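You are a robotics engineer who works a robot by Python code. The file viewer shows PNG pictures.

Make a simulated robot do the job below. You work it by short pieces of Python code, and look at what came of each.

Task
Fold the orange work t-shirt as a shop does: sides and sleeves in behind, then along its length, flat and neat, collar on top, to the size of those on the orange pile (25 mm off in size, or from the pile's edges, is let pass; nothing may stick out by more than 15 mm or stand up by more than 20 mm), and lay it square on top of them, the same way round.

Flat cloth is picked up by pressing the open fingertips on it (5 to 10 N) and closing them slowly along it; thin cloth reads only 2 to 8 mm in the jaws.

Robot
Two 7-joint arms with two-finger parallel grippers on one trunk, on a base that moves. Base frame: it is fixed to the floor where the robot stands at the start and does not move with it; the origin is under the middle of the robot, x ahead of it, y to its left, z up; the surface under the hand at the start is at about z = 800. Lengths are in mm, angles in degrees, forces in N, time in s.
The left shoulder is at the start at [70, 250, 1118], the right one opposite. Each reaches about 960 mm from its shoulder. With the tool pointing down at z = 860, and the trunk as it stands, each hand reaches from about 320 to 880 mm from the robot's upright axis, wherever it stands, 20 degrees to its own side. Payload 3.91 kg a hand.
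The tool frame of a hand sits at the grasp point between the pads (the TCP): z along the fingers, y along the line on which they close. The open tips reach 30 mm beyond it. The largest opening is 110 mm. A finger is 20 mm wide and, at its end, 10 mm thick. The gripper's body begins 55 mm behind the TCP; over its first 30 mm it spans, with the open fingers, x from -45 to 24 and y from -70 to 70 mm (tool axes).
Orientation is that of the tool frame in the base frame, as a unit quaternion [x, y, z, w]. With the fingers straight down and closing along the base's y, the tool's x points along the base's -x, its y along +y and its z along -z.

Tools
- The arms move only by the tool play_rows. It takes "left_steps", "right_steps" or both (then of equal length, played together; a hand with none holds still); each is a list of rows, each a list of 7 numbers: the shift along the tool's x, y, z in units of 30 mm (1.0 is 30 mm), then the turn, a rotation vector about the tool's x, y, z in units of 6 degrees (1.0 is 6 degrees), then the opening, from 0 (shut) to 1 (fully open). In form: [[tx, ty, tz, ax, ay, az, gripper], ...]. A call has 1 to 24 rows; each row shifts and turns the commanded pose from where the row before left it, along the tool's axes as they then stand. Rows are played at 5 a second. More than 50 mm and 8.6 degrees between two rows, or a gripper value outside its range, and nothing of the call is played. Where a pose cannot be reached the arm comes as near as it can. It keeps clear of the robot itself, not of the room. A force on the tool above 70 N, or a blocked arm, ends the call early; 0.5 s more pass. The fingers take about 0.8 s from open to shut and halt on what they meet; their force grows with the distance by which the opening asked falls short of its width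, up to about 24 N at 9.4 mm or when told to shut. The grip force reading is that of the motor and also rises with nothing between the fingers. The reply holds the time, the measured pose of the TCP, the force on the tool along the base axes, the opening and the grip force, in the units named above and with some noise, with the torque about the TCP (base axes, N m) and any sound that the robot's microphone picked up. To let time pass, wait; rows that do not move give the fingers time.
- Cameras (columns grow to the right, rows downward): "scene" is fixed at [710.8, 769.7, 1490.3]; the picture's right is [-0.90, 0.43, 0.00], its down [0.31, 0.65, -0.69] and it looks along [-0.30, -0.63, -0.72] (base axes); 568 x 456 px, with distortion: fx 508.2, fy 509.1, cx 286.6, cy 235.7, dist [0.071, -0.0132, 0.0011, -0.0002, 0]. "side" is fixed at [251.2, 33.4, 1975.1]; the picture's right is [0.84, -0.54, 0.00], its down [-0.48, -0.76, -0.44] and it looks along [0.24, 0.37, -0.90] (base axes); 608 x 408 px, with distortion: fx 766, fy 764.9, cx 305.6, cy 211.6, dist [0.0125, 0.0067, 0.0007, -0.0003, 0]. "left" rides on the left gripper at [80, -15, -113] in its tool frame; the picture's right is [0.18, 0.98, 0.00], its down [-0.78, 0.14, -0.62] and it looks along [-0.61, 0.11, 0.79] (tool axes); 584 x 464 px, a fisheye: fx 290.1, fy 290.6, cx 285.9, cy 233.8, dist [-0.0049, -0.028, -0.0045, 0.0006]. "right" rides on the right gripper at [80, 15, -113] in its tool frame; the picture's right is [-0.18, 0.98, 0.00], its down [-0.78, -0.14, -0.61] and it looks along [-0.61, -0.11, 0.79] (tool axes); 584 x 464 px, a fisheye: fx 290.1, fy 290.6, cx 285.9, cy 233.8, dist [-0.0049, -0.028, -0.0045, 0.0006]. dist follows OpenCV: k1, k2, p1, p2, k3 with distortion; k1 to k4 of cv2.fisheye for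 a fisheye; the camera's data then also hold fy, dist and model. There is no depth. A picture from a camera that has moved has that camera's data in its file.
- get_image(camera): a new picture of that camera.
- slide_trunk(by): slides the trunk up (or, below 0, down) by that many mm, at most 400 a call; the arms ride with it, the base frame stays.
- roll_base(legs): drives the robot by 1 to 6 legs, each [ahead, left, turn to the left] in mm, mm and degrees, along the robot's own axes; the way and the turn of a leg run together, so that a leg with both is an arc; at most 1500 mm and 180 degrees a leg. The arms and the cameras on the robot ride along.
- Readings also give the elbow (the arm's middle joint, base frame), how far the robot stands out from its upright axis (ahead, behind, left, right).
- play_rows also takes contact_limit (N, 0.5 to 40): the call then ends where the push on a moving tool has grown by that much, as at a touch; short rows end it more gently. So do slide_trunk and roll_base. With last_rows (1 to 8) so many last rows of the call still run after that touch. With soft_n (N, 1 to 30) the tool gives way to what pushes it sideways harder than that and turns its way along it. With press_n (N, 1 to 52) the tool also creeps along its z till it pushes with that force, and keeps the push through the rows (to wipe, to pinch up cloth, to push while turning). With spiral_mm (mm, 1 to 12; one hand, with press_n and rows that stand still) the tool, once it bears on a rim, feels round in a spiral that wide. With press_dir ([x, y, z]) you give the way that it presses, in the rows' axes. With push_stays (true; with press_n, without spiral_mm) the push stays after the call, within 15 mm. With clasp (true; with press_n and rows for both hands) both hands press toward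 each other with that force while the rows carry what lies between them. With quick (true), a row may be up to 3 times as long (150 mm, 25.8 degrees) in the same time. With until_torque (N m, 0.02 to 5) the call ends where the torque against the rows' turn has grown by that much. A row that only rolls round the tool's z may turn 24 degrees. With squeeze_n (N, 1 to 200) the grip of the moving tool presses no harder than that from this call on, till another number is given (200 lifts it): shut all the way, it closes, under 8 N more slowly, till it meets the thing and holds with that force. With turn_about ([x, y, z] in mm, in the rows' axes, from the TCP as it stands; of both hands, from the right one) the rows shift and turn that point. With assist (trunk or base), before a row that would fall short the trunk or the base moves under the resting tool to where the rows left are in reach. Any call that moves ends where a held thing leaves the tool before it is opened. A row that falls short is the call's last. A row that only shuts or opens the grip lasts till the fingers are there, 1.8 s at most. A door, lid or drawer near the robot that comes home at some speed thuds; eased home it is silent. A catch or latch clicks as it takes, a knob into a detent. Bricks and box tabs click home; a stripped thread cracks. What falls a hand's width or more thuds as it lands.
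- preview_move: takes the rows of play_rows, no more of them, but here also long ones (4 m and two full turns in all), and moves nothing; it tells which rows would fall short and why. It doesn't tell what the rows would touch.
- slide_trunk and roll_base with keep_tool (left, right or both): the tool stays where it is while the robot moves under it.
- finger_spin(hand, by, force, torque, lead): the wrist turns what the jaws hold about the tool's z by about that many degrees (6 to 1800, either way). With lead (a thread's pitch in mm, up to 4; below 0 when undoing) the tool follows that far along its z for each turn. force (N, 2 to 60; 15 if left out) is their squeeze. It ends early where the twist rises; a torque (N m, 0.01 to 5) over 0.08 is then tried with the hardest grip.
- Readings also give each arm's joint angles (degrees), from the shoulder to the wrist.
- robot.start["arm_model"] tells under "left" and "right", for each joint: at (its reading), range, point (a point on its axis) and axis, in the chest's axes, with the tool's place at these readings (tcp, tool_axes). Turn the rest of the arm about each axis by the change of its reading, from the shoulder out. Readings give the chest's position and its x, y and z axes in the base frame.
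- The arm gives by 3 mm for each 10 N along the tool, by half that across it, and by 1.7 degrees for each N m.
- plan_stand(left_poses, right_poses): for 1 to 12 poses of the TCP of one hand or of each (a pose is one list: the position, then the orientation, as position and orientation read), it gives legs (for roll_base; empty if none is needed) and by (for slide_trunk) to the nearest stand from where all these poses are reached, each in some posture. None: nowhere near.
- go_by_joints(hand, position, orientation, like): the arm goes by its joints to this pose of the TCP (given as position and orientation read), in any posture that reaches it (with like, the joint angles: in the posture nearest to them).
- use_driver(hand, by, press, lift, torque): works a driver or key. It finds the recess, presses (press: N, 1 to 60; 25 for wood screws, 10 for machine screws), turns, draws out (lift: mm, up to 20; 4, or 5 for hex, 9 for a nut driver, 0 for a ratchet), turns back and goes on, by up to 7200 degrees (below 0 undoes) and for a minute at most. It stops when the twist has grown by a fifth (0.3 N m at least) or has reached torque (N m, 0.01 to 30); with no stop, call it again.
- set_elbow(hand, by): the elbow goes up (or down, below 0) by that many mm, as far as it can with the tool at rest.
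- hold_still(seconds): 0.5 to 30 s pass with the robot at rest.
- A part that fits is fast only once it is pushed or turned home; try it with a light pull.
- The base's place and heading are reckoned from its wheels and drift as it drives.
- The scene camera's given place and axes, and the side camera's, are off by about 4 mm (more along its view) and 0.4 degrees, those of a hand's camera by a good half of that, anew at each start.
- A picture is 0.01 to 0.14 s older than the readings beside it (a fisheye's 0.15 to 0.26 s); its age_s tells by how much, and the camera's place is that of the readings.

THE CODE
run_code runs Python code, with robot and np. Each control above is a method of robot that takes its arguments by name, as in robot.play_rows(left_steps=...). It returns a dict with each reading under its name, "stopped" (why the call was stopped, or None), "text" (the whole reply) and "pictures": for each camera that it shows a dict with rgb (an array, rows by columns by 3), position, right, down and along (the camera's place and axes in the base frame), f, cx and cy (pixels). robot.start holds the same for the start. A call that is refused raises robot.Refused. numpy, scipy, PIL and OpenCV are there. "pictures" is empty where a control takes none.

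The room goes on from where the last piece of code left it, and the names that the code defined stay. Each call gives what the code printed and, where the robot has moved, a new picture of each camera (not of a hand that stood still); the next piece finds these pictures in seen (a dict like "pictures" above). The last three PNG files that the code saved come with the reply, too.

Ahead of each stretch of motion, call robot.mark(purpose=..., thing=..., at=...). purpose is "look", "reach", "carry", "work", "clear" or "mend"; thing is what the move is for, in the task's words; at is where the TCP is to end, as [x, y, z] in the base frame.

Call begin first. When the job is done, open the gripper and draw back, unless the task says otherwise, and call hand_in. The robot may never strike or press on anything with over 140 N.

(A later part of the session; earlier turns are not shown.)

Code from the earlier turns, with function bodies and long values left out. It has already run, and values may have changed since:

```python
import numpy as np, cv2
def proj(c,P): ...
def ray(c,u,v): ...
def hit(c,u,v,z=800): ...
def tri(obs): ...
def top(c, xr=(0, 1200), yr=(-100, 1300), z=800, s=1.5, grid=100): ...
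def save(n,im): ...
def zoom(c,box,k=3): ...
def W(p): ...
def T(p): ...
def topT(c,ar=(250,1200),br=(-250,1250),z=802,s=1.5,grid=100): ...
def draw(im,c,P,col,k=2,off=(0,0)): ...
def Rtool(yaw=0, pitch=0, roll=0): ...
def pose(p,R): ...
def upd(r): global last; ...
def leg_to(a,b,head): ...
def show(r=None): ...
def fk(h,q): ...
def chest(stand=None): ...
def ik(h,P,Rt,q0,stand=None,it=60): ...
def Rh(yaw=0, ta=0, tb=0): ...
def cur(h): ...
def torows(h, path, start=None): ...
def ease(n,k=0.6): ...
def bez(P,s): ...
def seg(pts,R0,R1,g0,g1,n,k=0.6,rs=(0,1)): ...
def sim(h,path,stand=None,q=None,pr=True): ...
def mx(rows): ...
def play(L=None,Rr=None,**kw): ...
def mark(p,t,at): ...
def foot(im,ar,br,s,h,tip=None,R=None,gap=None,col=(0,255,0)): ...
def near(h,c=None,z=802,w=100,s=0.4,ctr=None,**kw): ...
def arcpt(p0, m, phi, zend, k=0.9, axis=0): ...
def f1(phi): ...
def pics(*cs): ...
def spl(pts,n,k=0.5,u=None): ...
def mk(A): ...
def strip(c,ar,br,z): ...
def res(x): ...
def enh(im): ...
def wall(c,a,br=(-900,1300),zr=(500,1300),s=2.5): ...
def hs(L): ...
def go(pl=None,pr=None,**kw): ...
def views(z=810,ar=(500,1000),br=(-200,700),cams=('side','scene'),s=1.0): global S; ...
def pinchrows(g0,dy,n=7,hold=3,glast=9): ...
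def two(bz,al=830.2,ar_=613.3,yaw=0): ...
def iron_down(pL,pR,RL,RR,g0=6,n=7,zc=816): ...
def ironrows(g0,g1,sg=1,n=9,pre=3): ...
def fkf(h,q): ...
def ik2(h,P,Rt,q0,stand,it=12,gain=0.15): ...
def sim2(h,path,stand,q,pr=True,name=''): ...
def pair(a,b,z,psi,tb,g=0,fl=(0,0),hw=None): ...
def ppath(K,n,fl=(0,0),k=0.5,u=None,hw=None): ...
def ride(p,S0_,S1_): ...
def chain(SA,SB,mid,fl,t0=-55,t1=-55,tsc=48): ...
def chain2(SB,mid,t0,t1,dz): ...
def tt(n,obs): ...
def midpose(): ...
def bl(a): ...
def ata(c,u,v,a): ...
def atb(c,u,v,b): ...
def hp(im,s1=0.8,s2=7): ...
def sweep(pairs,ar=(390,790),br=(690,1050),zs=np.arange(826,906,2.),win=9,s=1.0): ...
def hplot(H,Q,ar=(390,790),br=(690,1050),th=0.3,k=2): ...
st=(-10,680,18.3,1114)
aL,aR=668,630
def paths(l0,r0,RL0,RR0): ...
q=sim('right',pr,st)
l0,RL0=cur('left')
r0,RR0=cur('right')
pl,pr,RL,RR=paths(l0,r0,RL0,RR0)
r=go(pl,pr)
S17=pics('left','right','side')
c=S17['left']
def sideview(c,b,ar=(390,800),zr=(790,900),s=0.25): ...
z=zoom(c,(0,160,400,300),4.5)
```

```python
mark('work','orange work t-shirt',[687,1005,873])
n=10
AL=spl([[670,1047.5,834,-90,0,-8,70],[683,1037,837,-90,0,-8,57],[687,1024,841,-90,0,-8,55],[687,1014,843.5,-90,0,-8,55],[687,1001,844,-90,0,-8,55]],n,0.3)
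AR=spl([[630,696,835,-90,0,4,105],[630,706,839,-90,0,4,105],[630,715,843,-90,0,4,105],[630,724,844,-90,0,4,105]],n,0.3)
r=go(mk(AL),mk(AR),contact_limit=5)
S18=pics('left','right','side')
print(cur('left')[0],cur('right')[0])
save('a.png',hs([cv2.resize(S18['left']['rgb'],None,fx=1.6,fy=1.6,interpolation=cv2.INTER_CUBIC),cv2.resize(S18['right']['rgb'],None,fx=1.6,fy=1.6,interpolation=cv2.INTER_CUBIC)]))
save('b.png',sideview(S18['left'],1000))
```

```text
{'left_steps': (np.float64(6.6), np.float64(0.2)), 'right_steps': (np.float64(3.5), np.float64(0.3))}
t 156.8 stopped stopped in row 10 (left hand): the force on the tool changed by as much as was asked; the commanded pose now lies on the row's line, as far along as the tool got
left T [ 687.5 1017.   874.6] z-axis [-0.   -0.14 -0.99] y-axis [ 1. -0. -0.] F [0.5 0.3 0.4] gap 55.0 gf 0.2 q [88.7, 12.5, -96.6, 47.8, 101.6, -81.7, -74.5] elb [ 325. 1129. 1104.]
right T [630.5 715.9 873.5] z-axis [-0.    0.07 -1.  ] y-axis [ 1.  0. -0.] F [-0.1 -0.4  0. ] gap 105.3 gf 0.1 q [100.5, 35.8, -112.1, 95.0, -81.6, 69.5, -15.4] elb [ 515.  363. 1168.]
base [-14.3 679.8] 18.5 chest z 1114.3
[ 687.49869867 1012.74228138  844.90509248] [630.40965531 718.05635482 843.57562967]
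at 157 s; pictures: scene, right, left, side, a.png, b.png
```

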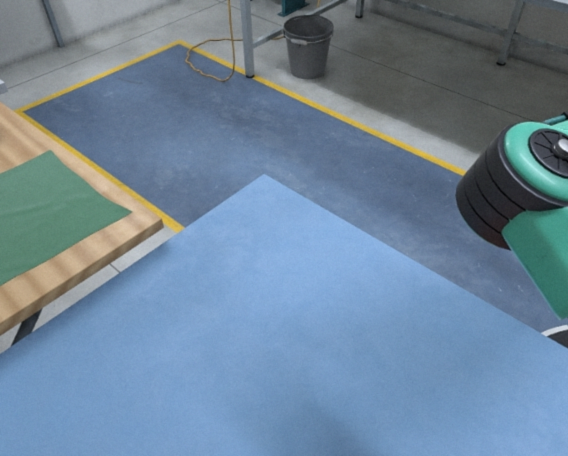

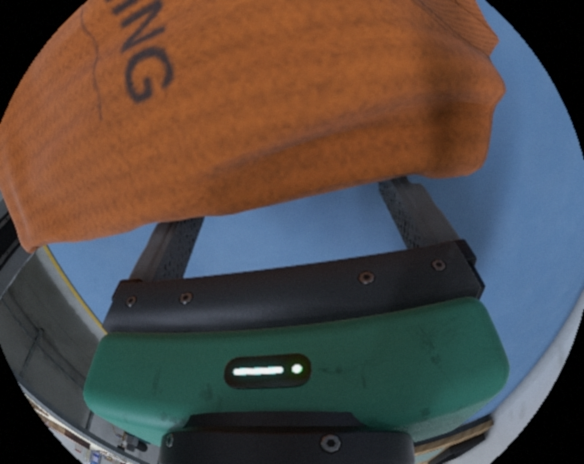

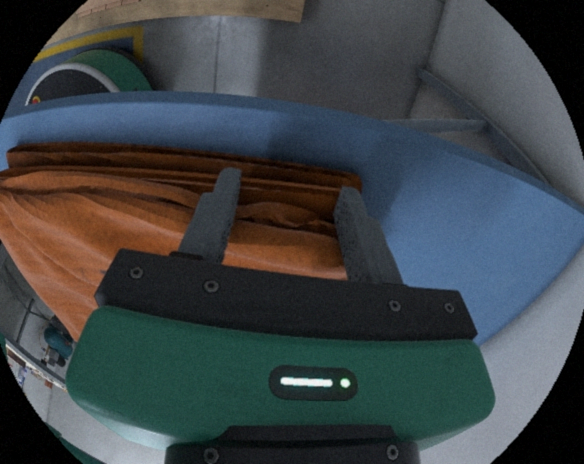

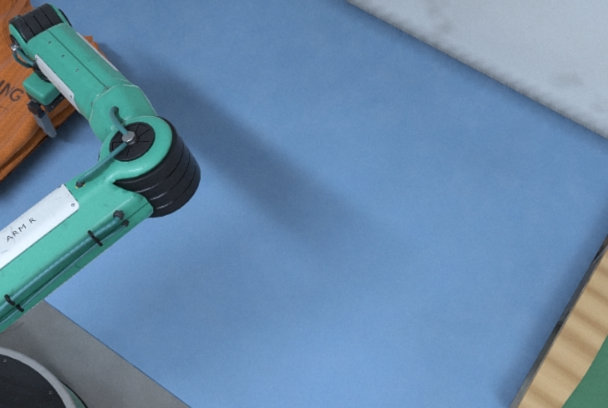

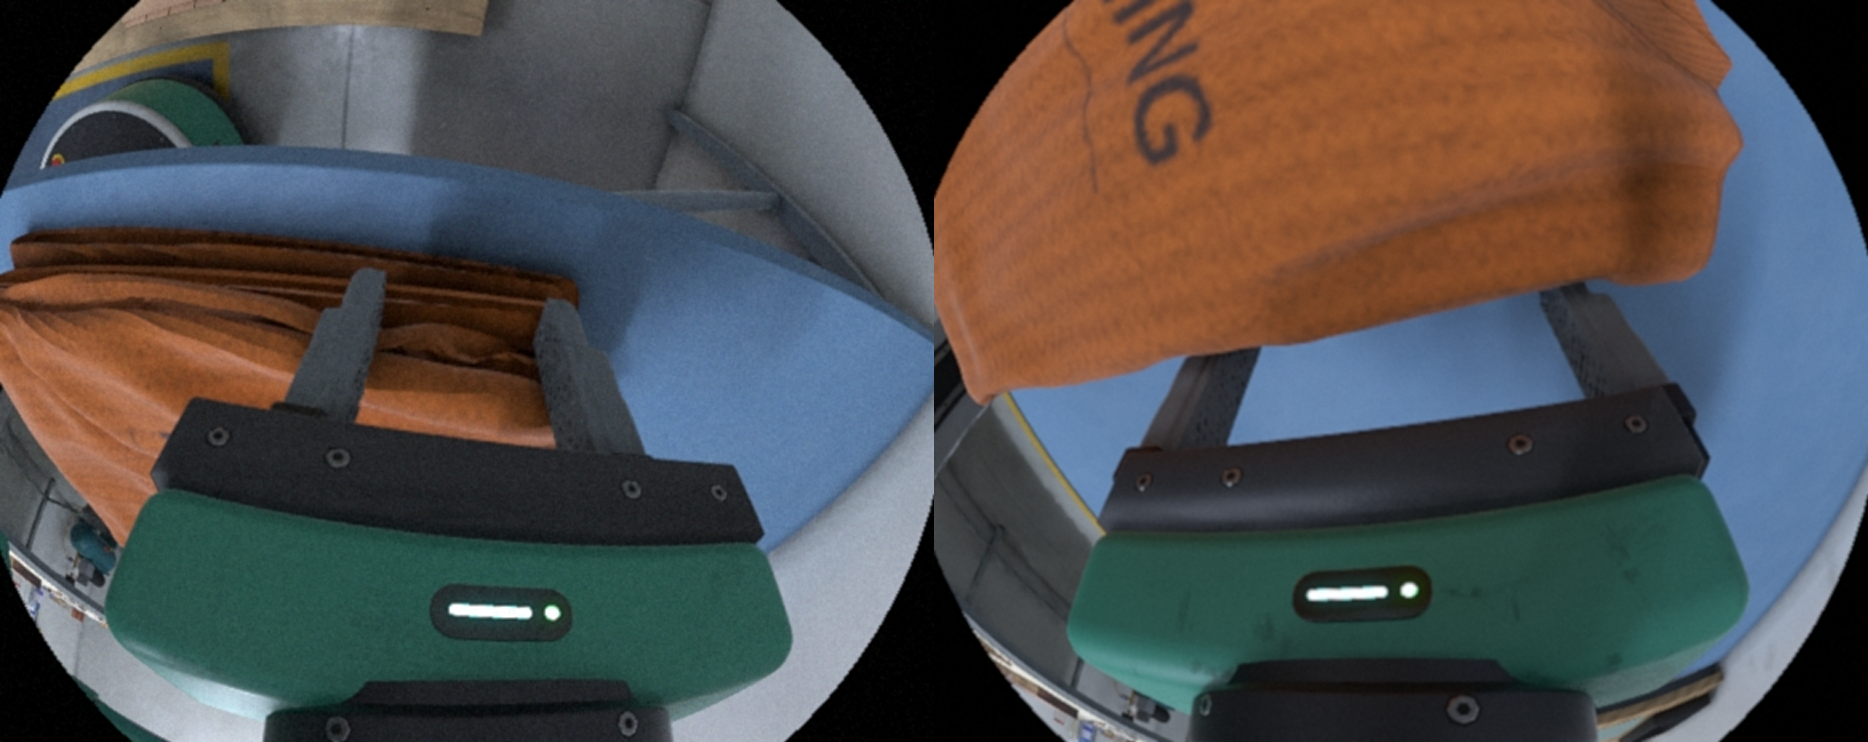

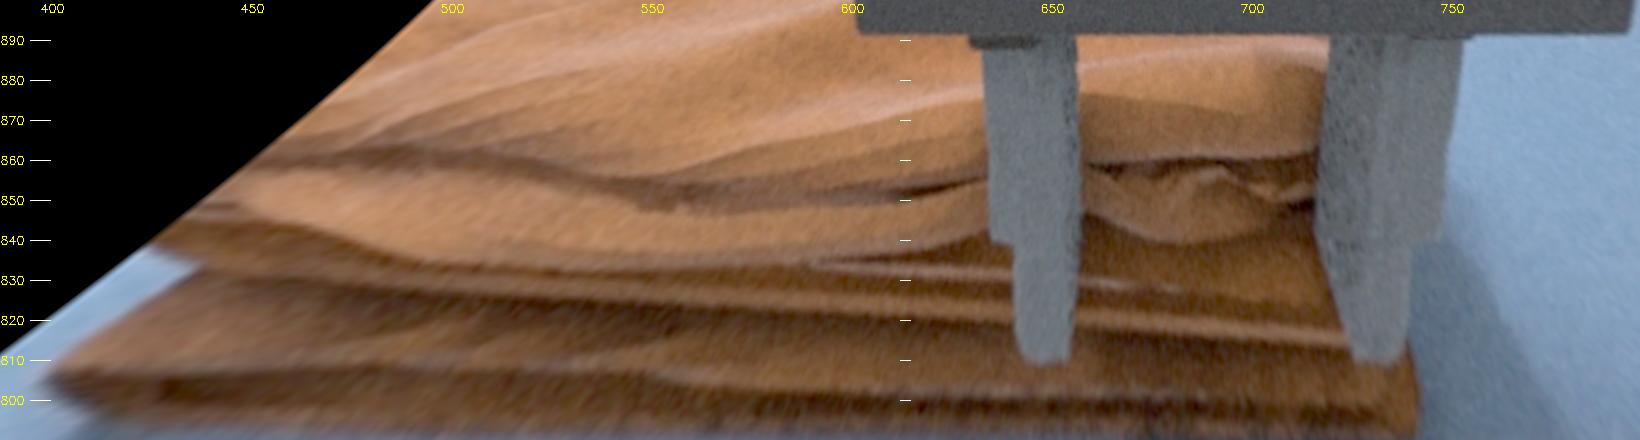

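```python
mark('work','orange work t-shirt',[687,1006,880])
AL=spl([[687.5,1012.7,844.9,-90,0,-8,55],[687.5,1012,848.5,-90,0,-8,55],[687.5,1008,850,-90,0,-8,55],[687.5,1001,850.5,-90,0,-8,55]],6,0.3)
AR=spl([[630.4,718,843.6,-90,0,4,105],[630.4,719.5,847,-90,0,4,105],[630.4,723,849,-90,0,4,105]],6,0.3)
r=go(mk(AL),mk(AR),contact_limit=4)
S19=pics('left','right','side')
print(cur('left')[0],cur('right')[0])
save('a.png',hs([cv2.resize(S19['left']['rgb'],None,fx=1.6,fy=1.6,interpolation=cv2.INTER_CUBIC),cv2.resize(S19['right']['rgb'],None,fx=1.6,fy=1.6,interpolation=cv2.INTER_CUBIC)]))
save('b.png',np.vstack([sideview(S[ 'left'],1007,zr=(790,870)) for S in (S17,S18,S19)]))
```

```text
{'left_steps': (np.float64(3.2), np.float64(0.2)), 'right_steps': (np.float64(1.4), np.float64(0.2))}
t 158.7 stopped None
left T [ 687.2 1005.3  879.8] z-axis [-0.   -0.14 -0.99] y-axis [ 1. -0. -0.] F [-0.1  0.5  0. ] gap 55.0 gf 0.0 q [89.0, 12.0, -96.2, 48.6, 101.3, -82.1, -73.2] elb [ 326. 1125. 1106.]
right T [630.3 720.7 879.1] z-axis [-0.    0.07 -1.  ] y-axis [ 1.  0. -0.] F [ 0.  -0.8 -0.2] gap 105.3 gf 0.0 q [100.9, 35.3, -111.7, 94.7, -81.2, 70.1, -15.3] elb [ 516.  367. 1171.]
base [-14.3 679.8] 18.5 chest z 1114.3
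[ 687.12469818 1001.08109455  850.10294175] [630.207435   722.79440367 849.17562967]
at 159 s; pictures: scene, right, left, side, a.png, b.png
```

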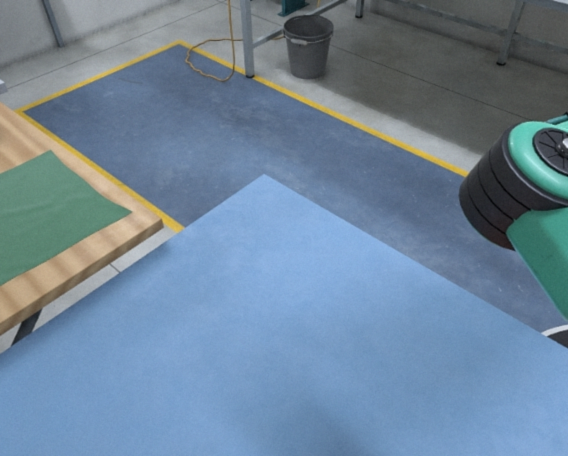

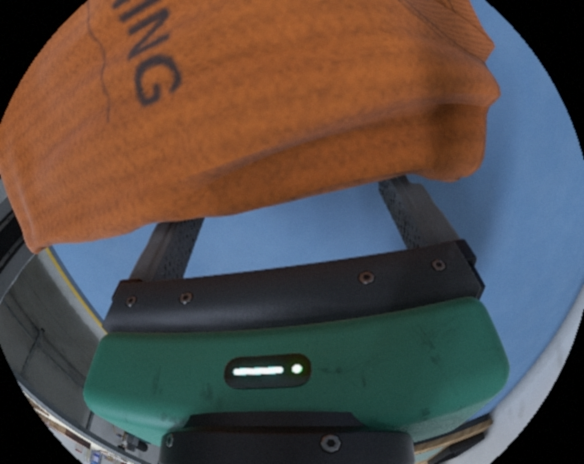

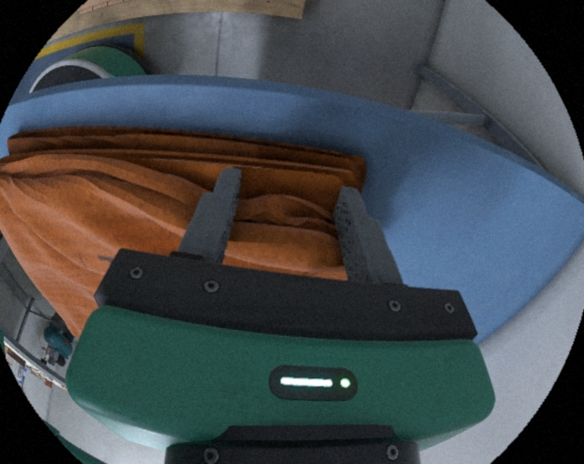

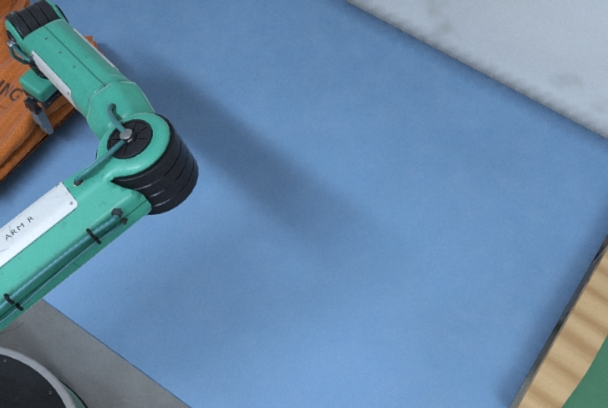

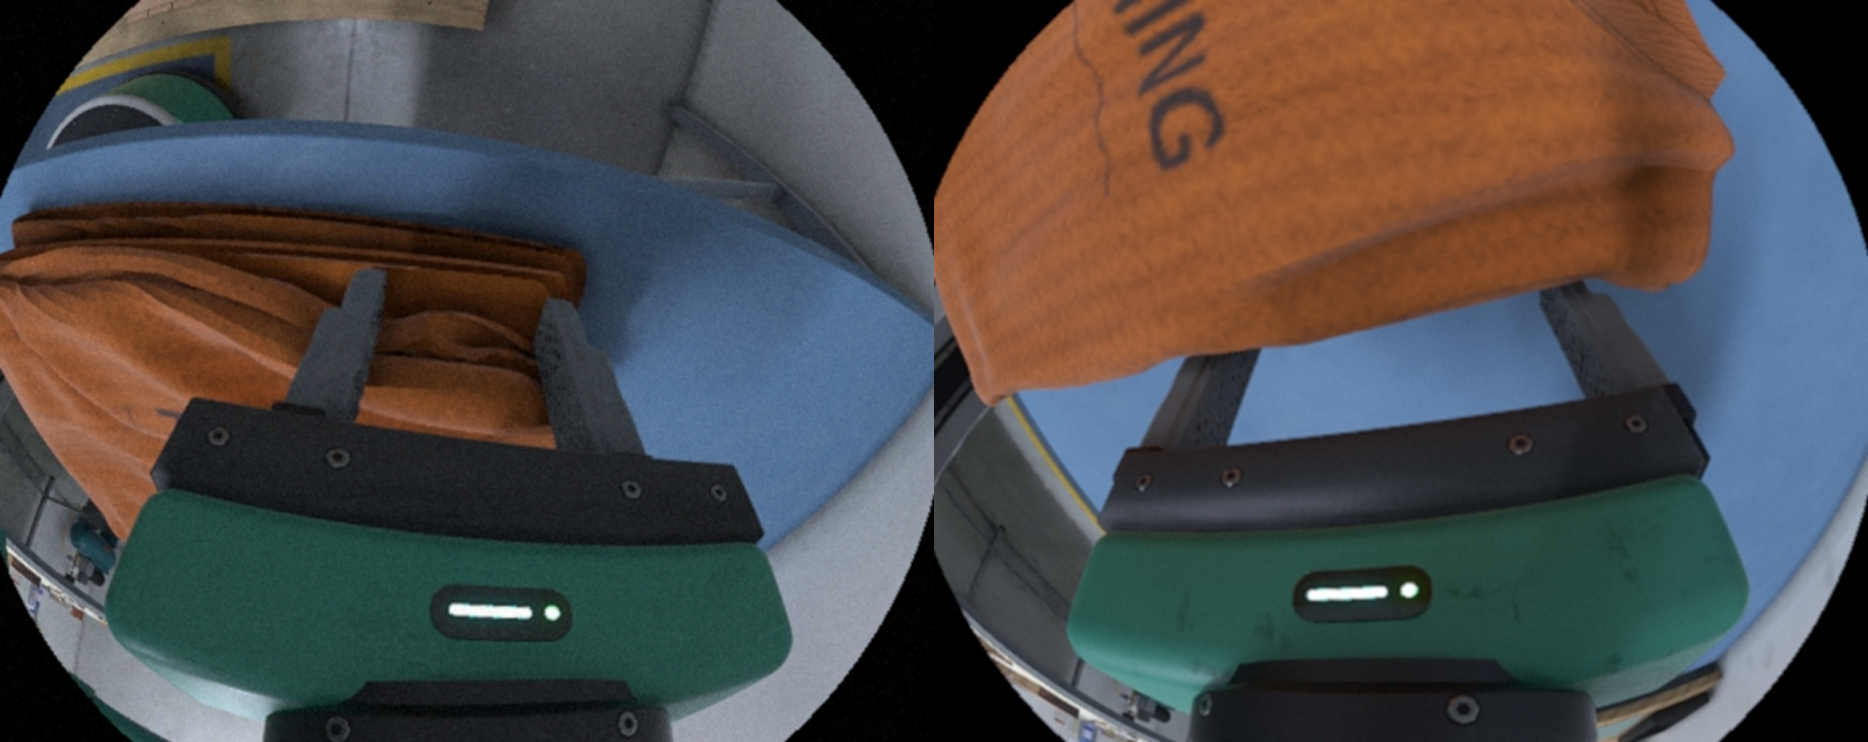

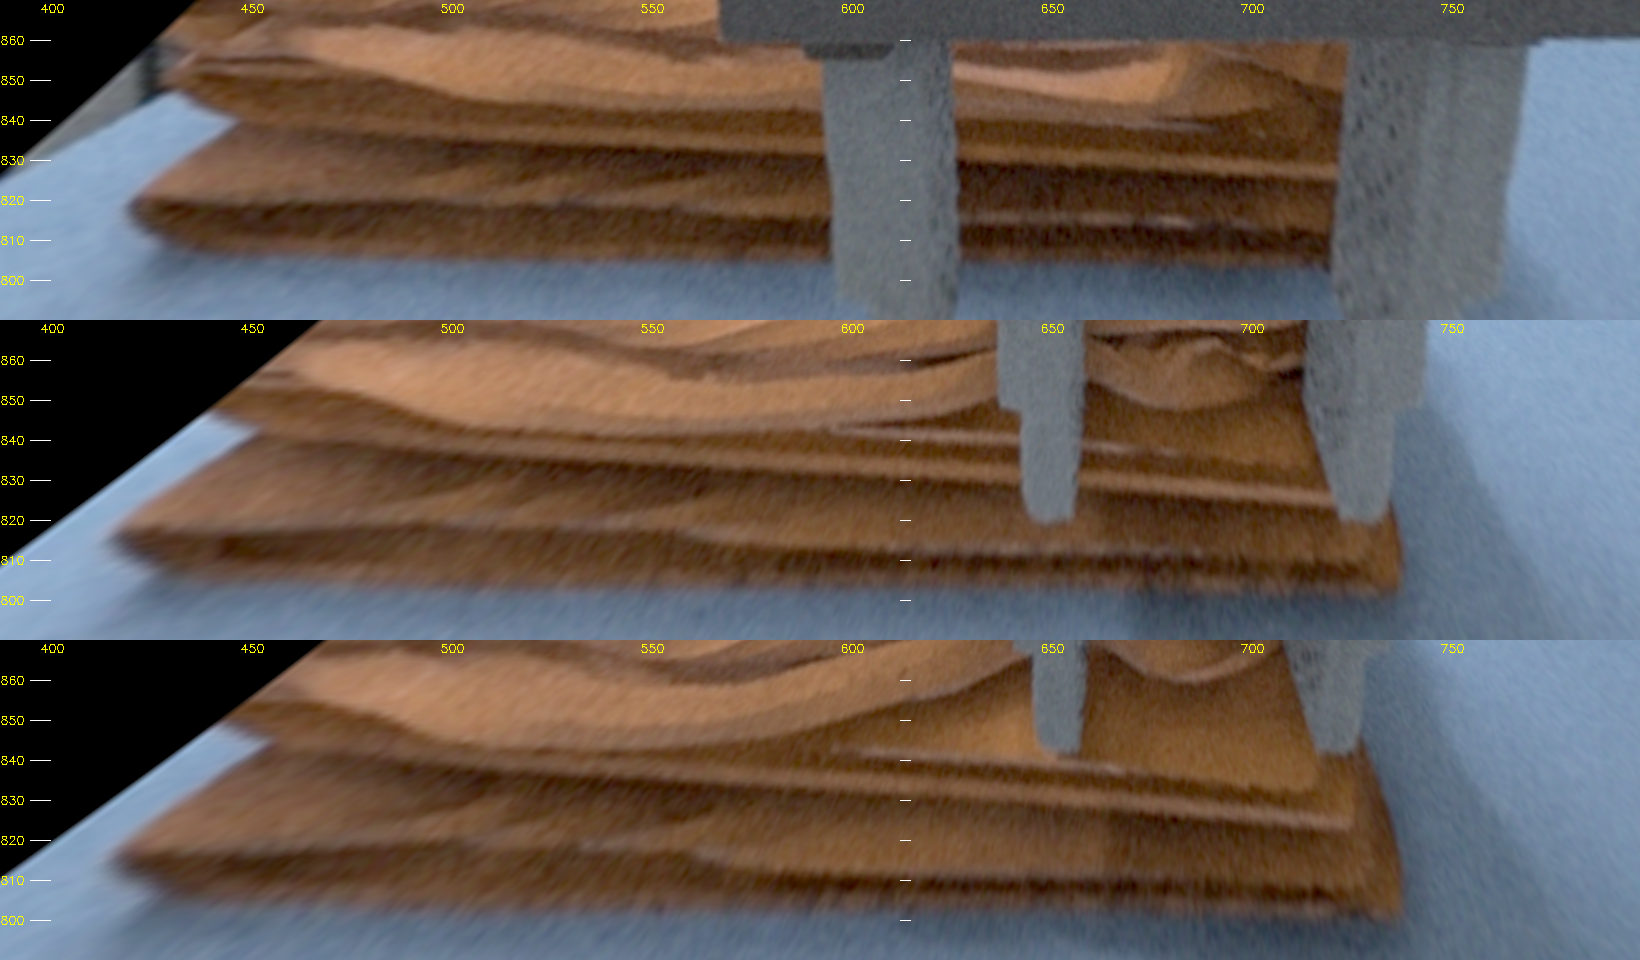

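```python
mark('clear','orange work t-shirt',[640,1005,985])
AL=spl([[687,1001,850,-90,0,-8,55],[687,1020,851,-90,0,-8,55],[683,1036,868,-90,0,-7,60],[668,1034,920,-90,0,-3,80],[640,1005,960,-90,0,0,100]],9,0.4)
AR=spl([[630,723,849,-90,0,4,105],[630,708,849,-90,0,4,105],[629,694,866,-90,0,3,105],[622,675,920,-90,0,1,105],[612,648,960,-90,0,0,105]],9,0.4)
r=go(mk(AL),mk(AR))
S20=pics('left','right','side')
save('a.png',hs([cv2.resize(S20['left']['rgb'],None,fx=1.6,fy=1.6,interpolation=cv2.INTER_CUBIC),cv2.resize(S20['right']['rgb'],None,fx=1.6,fy=1.6,interpolation=cv2.INTER_CUBIC)]))
save('c.png',hs([topT(S20[c],(370,830),(660,1080),855,0.7,50) for c in ('side','left','right')]))
```

```text
{'left_steps': (np.float64(22.2), np.float64(1.7)), 'right_steps': (np.float64(20.0), np.float64(0.9))}
t 161.5 stopped None
left T [ 639.3 1004.8  989.6] z-axis [ 0.  0. -1.] y-axis [1. 0. 0.] F [-0.2  0.1 -0.4] gap 99.7 gf 0.0 q [100.2, 18.3, -97.7, 65.9, 100.1, -89.6, -61.8] elb [ 298. 1161. 1180.]
right T [611.1 647.8 990.1] z-axis [ 0.  0. -1.] y-axis [ 1.   -0.01  0.  ] F [-0.1 -0.2 -0.1] gap 105.3 gf 0.0 q [112.1, 44.8, -109.3, 102.8, -75.9, 83.0, -16.5] elb [ 480.  299. 1220.]
base [-14.4 679.9] 18.5 chest z 1114.3
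at 162 s; pictures: scene, right, left, side, a.png, c.png
```

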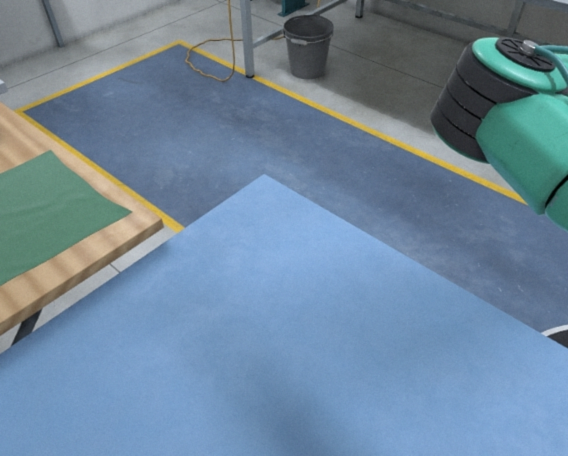

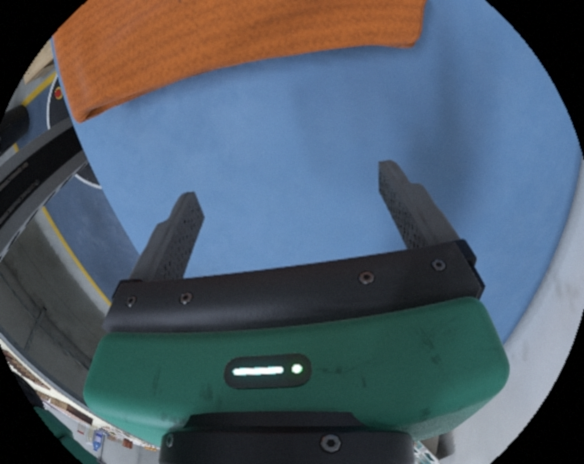

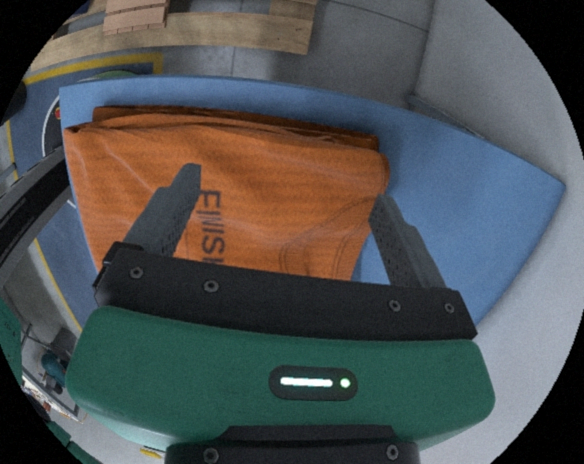

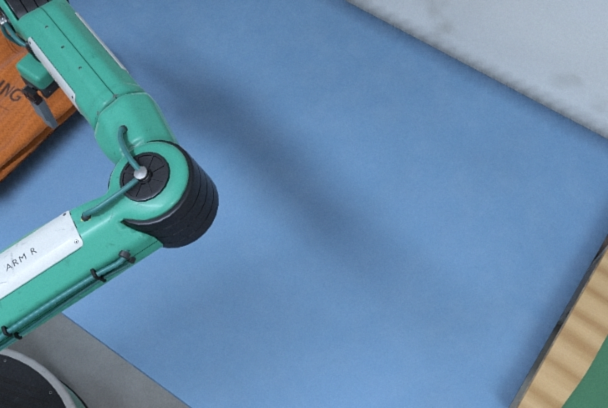

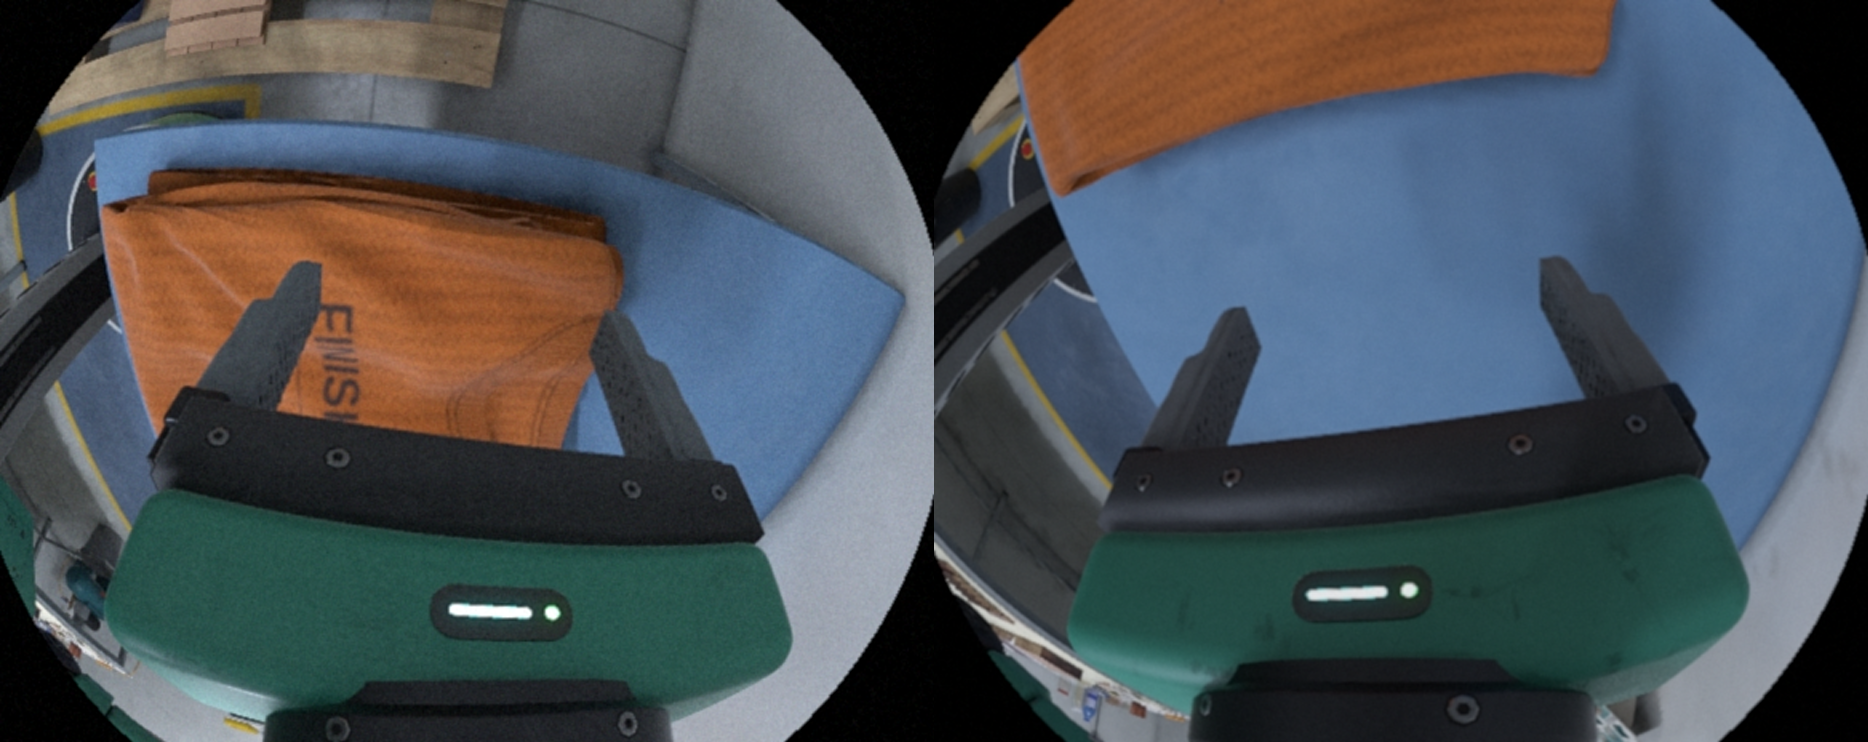

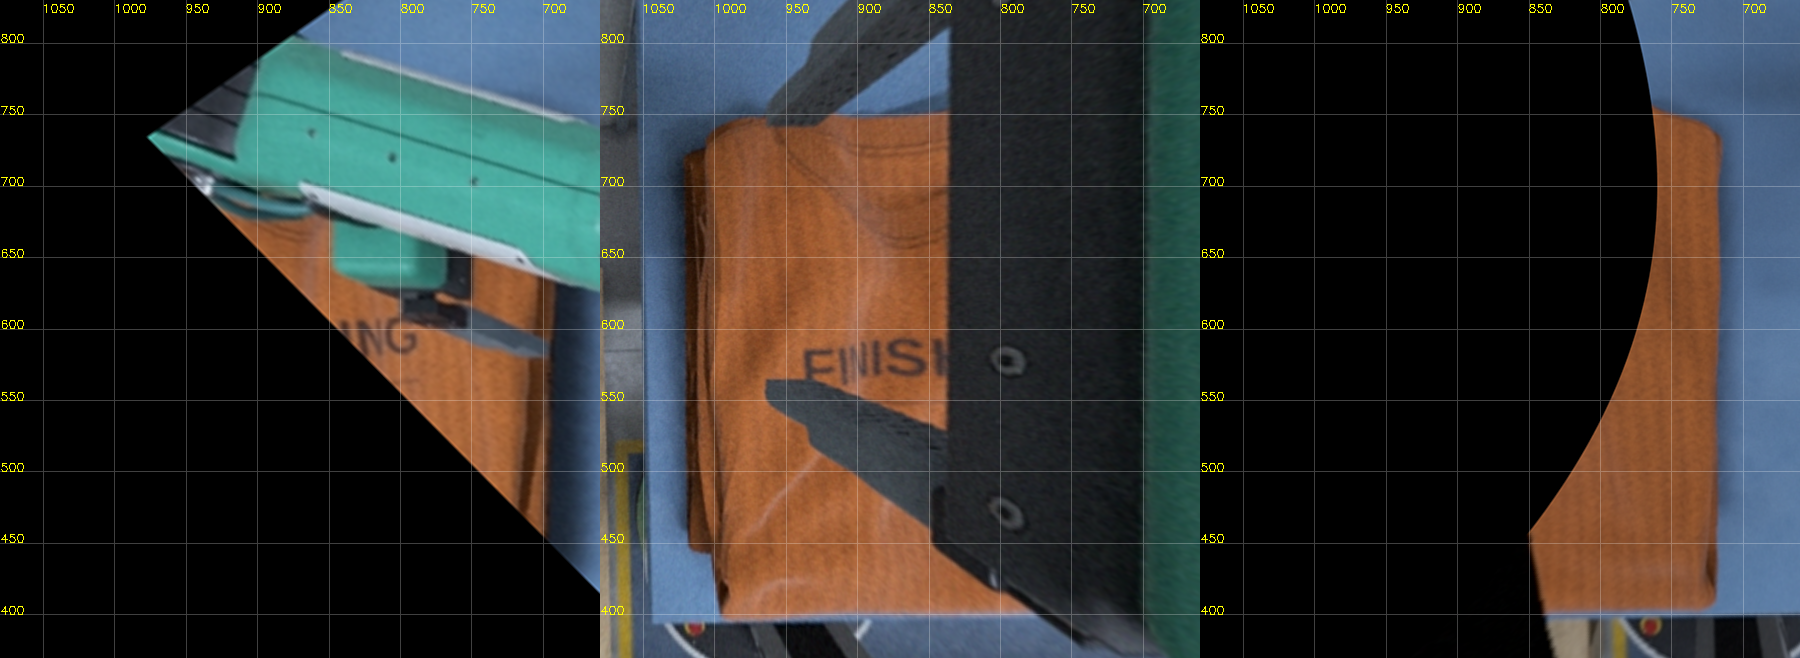

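```python
mark('reach','orange work t-shirt',[600,942,985])
l0,RL0=cur('left');r0,RR0=cur('right')
pl=seg([l0,[600,945,955]],RL0,Rh(-90,0,0),100,110,5)
pr=seg([r0,[600,742,955]],RR0,Rh(-90,0,0),105,110,5)
r=go(pl,pr)
S21=pics('left','right','side')
save('a.png',hs([cv2.resize(S21['left']['rgb'],None,fx=1.6,fy=1.6,interpolation=cv2.INTER_CUBIC),cv2.resize(S21['right']['rgb'],None,fx=1.6,fy=1.6,interpolation=cv2.INTER_CUBIC)]))
save('c.png',hs([topT(S21[c],(370,830),(660,1080),855,0.7,50) for c in ('side','left','right')]))
H1,Q1=sweep([(S20['left'],S21['left'])]);H2,Q2=sweep([(S20['right'],S21['right'])])
save('b.png',hs([hplot(H1,Q1),hplot(H2,Q2)]))
```

```text
{'left_steps': (np.float64(19.0), np.float64(0.1)), 'right_steps': (np.float64(25.2), np.float64(0.1))}
t 163.1 stopped None
left T [600.2 944.8 984.7] z-axis [ 0.  0. -1.] y-axis [ 1. -0.  0.] F [-0.1 -0.1 -0.2] gap 108.6 gf 0.0 q [101.0, 18.6, -97.5, 77.5, 100.5, -88.3, -50.6] elb [ 296. 1162. 1185.]
right T [599.5 742.7 983.9] z-axis [-0.   -0.01 -1.  ] y-axis [ 1.  0. -0.] F [ 0.2 -0.3 -0.1] gap 108.3 gf 0.2 q [110.0, 31.7, -108.1, 96.4, -74.1, 81.7, -10.8] elb [ 507.  386. 1228.]
base [-14.3 679.8] 18.5 chest z 1113.8
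at 163 s; pictures: scene, right, left, side, a.png, c.png, b.png
```

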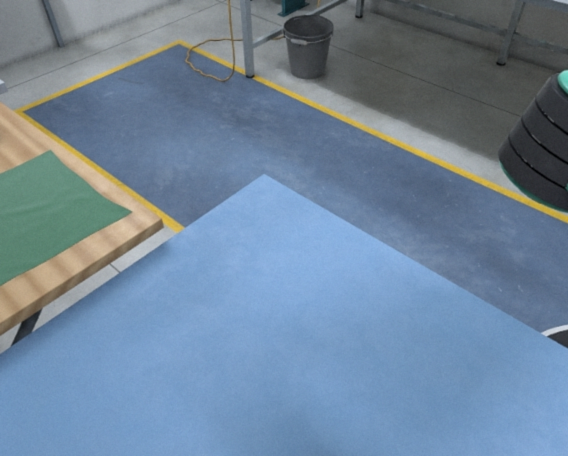

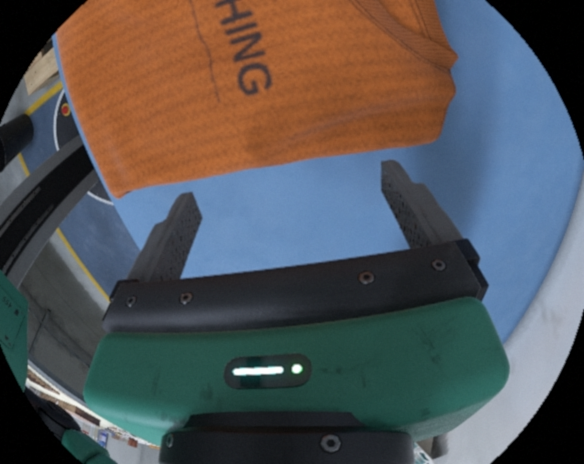

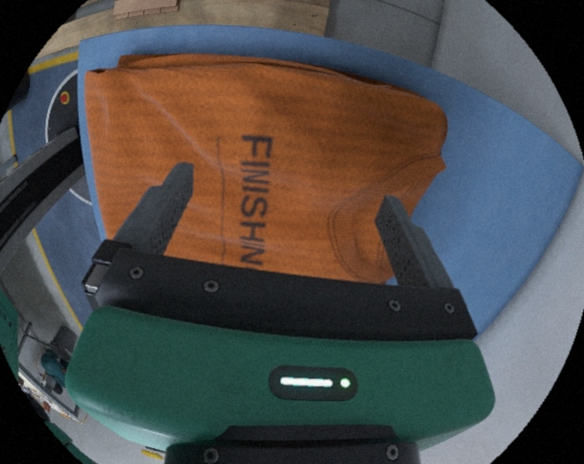

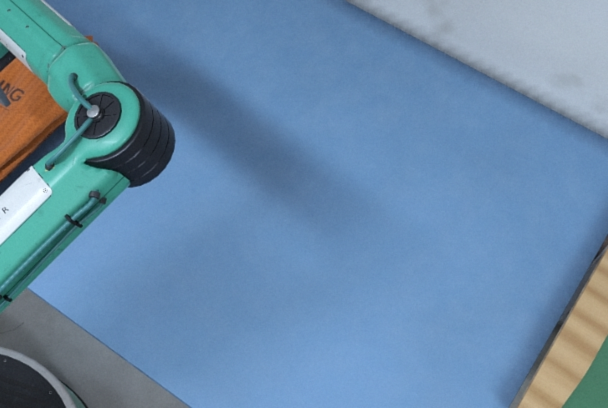

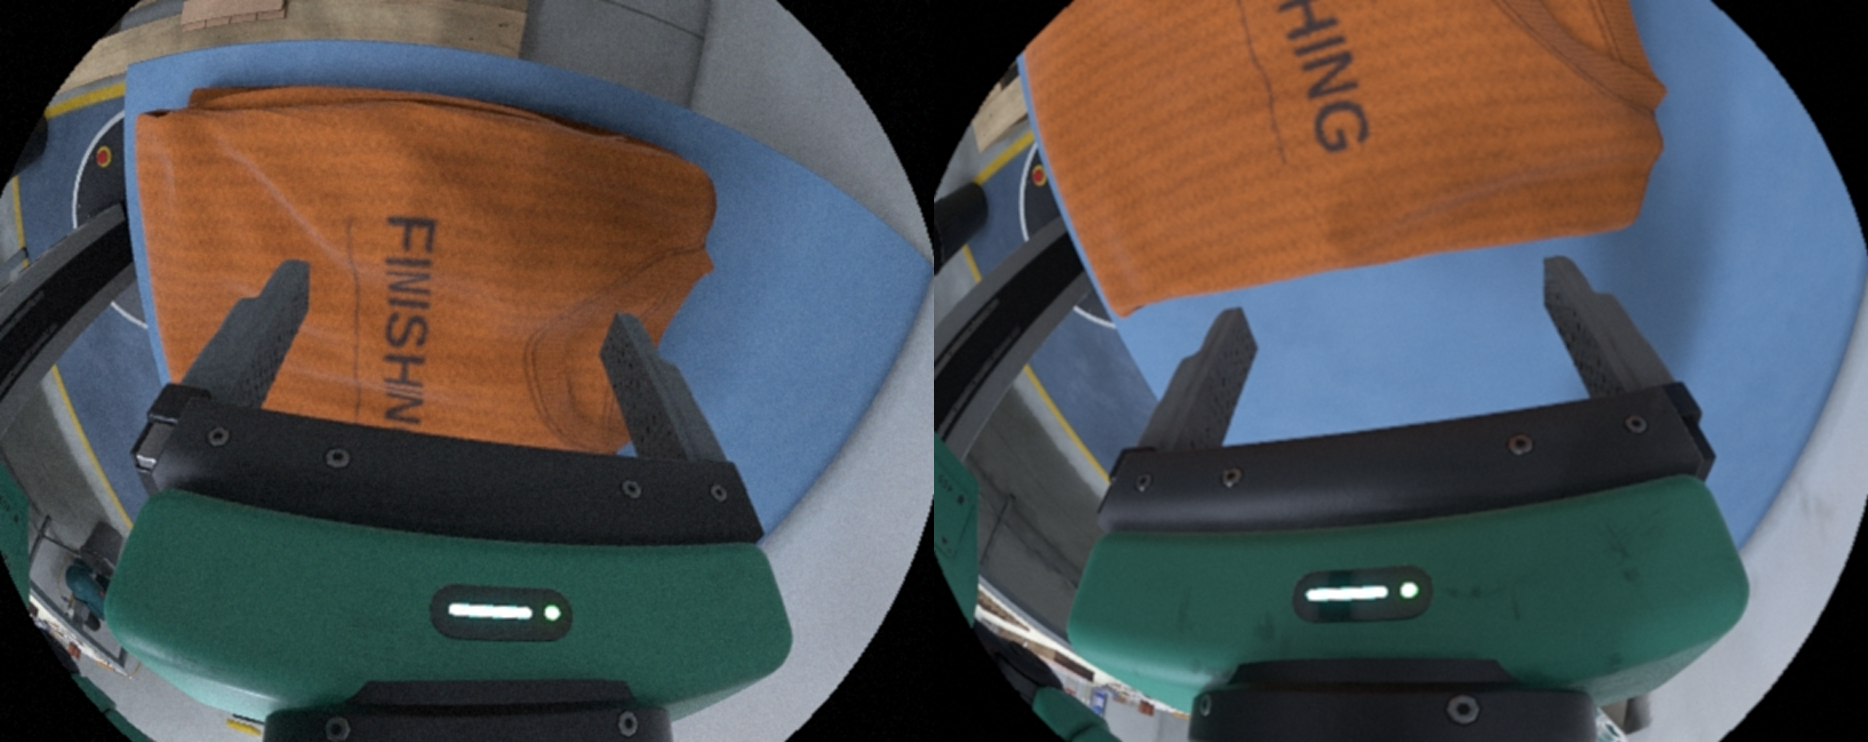

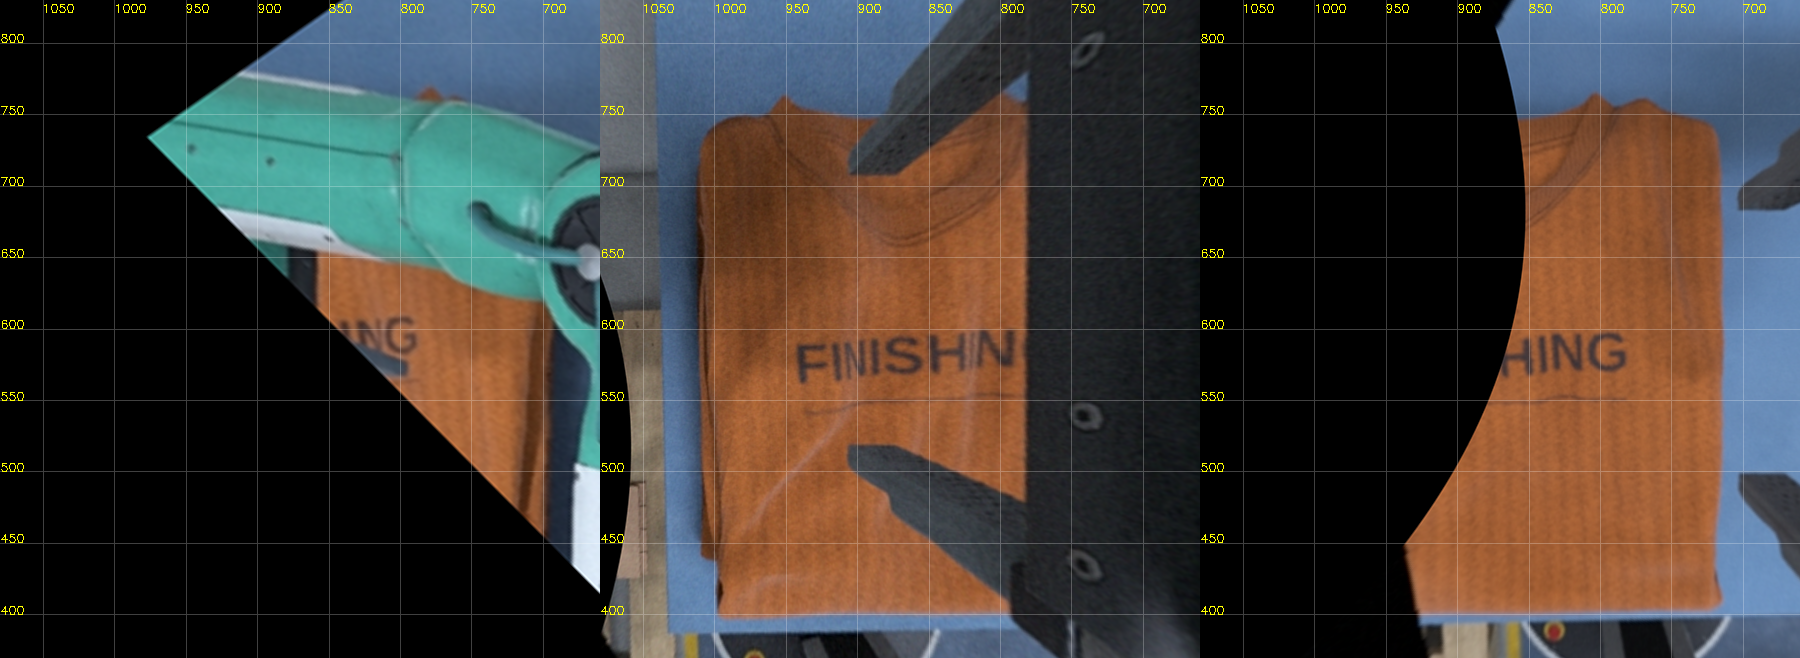

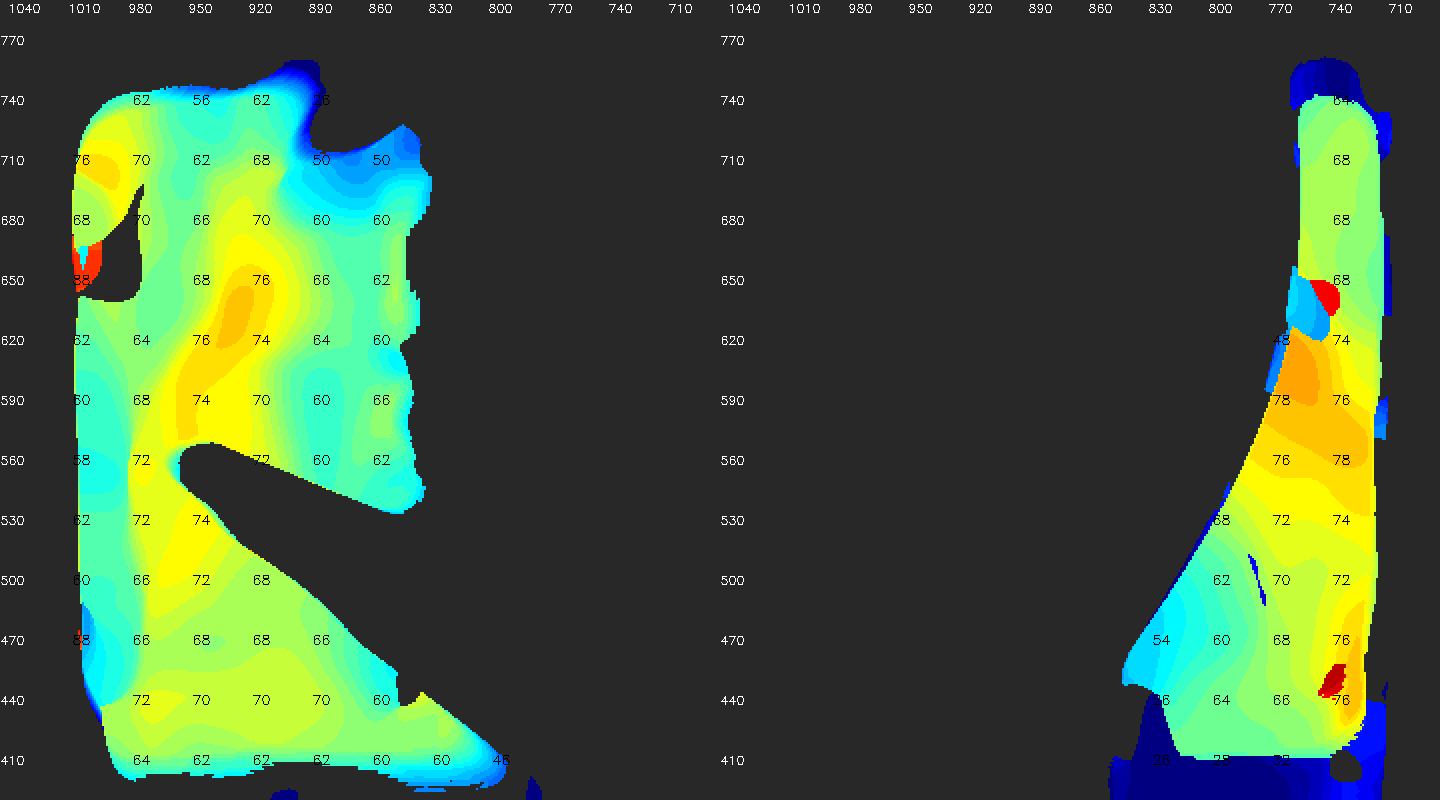

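```python
for i in range(0,22):
    S=globals().get('S%d'%i)
    if S is None: continue
    print(i,{k:(T(v['position']).round(0).tolist(),T(v['along']).round(2).tolist()) for k,v in S.items() if k in('left','right')}, [k for k in S])
```

```text
0 {'right': ([456.0, -84.0, 1255.0], [0.52, -0.33, -0.79]), 'left': ([521.0, 286.0, 1161.0], [0.61, -0.13, -0.78])} ['scene', 'right', 'left', 'side']
1 {'right': ([469.0, 236.0, 1256.0], [0.61, -0.1, -0.79]), 'left': ([385.0, 603.0, 1162.0], [0.61, 0.11, -0.78])} ['scene', 'right', 'left', 'side']
2 {'right': ([444.0, -42.0, 972.0], [0.35, -0.51, -0.79]), 'left': ([369.0, 482.0, 973.0], [0.11, -0.61, -0.79])} ['scene', 'right', 'left', 'side']
3 {'right': ([744.0, -74.0, 1029.0], [-0.2, -0.49, -0.85]), 'left': ([803.0, 484.0, 1018.0], [0.27, -0.6, -0.75])} ['scene', 'right', 'left', 'side']
4 {'right': ([1034.0, -71.0, 971.0], [-0.51, -0.36, -0.79]), 'left': ([953.0, 381.0, 910.0], [0.92, 0.11, -0.38])} ['scene', 'right', 'left', 'side']
5 {'right': ([624.0, -90.0, 1032.0], [0.49, -0.38, -0.79]), 'left': ([587.0, 346.0, 1040.0], [0.52, 0.11, -0.85])} ['scene', 'right', 'left', 'side']
6 {'right': ([527.0, 537.0, 1043.0], [0.61, -0.03, -0.8]), 'left': ([742.0, 510.0, 1040.0], [0.61, 0.19, -0.77])} ['scene', 'right', 'left', 'side']
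7 {'right': ([552.0, 522.0, 954.0], [0.6, -0.11, -0.79]), 'left': ([731.0, 495.0, 954.0], [0.61, 0.11, -0.79])} ['scene', 'right', 'left', 'side']
8 {'right': ([695.0, 159.0, 973.0], [-0.6, 0.47, -0.64]), 'left': ([920.0, 185.0, 989.0], [-0.6, 0.28, -0.75])} ['scene', 'right', 'left', 'side']
9 {'right': ([385.0, 954.0, 1348.0], [0.05, -0.65, -0.76]), 'left': ([419.0, 1168.0, 1334.0], [0.24, -0.71, -0.66])} ['scene', 'right', 'left', 'side']
10 {'right': ([712.0, 836.0, 1272.0], [0.69, -0.58, -0.42]), 'left': ([693.0, 1055.0, 1245.0], [0.78, -0.59, -0.22])} ['scene', 'right', 'left', 'side']
11 {'right': ([497.0, 835.0, 1109.0], [0.69, -0.59, -0.42]), 'left': ([478.0, 1051.0, 1083.0], [0.78, -0.59, -0.22])} ['scene', 'right', 'left', 'side']
12 {'right': ([320.0, 830.0, 933.0], [0.69, -0.59, -0.42]), 'left': ([300.0, 1047.0, 909.0], [0.78, -0.58, -0.22])} ['scene', 'right', 'left', 'side']
13 {'right': ([560.0, 739.0, 1102.0], [0.03, -0.61, -0.79]), 'left': ([487.0, 1064.0, 1084.0], [0.43, -0.6, -0.67])} ['scene', 'right', 'left', 'side']
14 {'left': ([526.0, 1119.0, 1091.0], [0.37, -0.57, -0.73]), 'right': ([626.0, 773.0, 1056.0], [-0.06, -0.71, -0.7])} ['left', 'right', 'side']
15 {'left': ([609.0, 1069.0, 1133.0], [0.11, -0.55, -0.83]), 'right': ([646.0, 835.0, 1096.0], [-0.12, -0.82, -0.56])} ['left', 'right', 'side']
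16 {'left': ([589.0, 1037.0, 1108.0], [0.11, -0.61, -0.78]), 'right': ([625.0, 844.0, 1094.0], [-0.11, -0.71, -0.69])} ['left', 'right', 'side']
17 {'left': ([655.0, 1146.0, 965.0], [0.11, -0.71, -0.7]), 'right': ([646.0, 765.0, 982.0], [-0.11, -0.55, -0.83])} ['left', 'right', 'side']
18 {'left': ([673.0, 1113.0, 975.0], [0.11, -0.71, -0.69]), 'right': ([646.0, 787.0, 991.0], [-0.11, -0.55, -0.83])} ['left', 'right', 'side']
19 {'left': ([673.0, 1101.0, 980.0], [0.11, -0.71, -0.69]), 'right': ([646.0, 792.0, 997.0], [-0.11, -0.55, -0.83])} ['left', 'right', 'side']
20 {'left': ([624.0, 1085.0, 1103.0], [0.11, -0.6, -0.79]), 'right': ([627.0, 726.0, 1103.0], [-0.11, -0.6, -0.79])} ['left', 'right', 'side']
21 {'left': ([585.0, 1025.0, 1098.0], [0.11, -0.6, -0.79]), 'right': ([615.0, 823.0, 1096.0], [-0.11, -0.61, -0.78])} ['left', 'right', 'side']
at 163 s; pictures: none, as the robot has not moved
```

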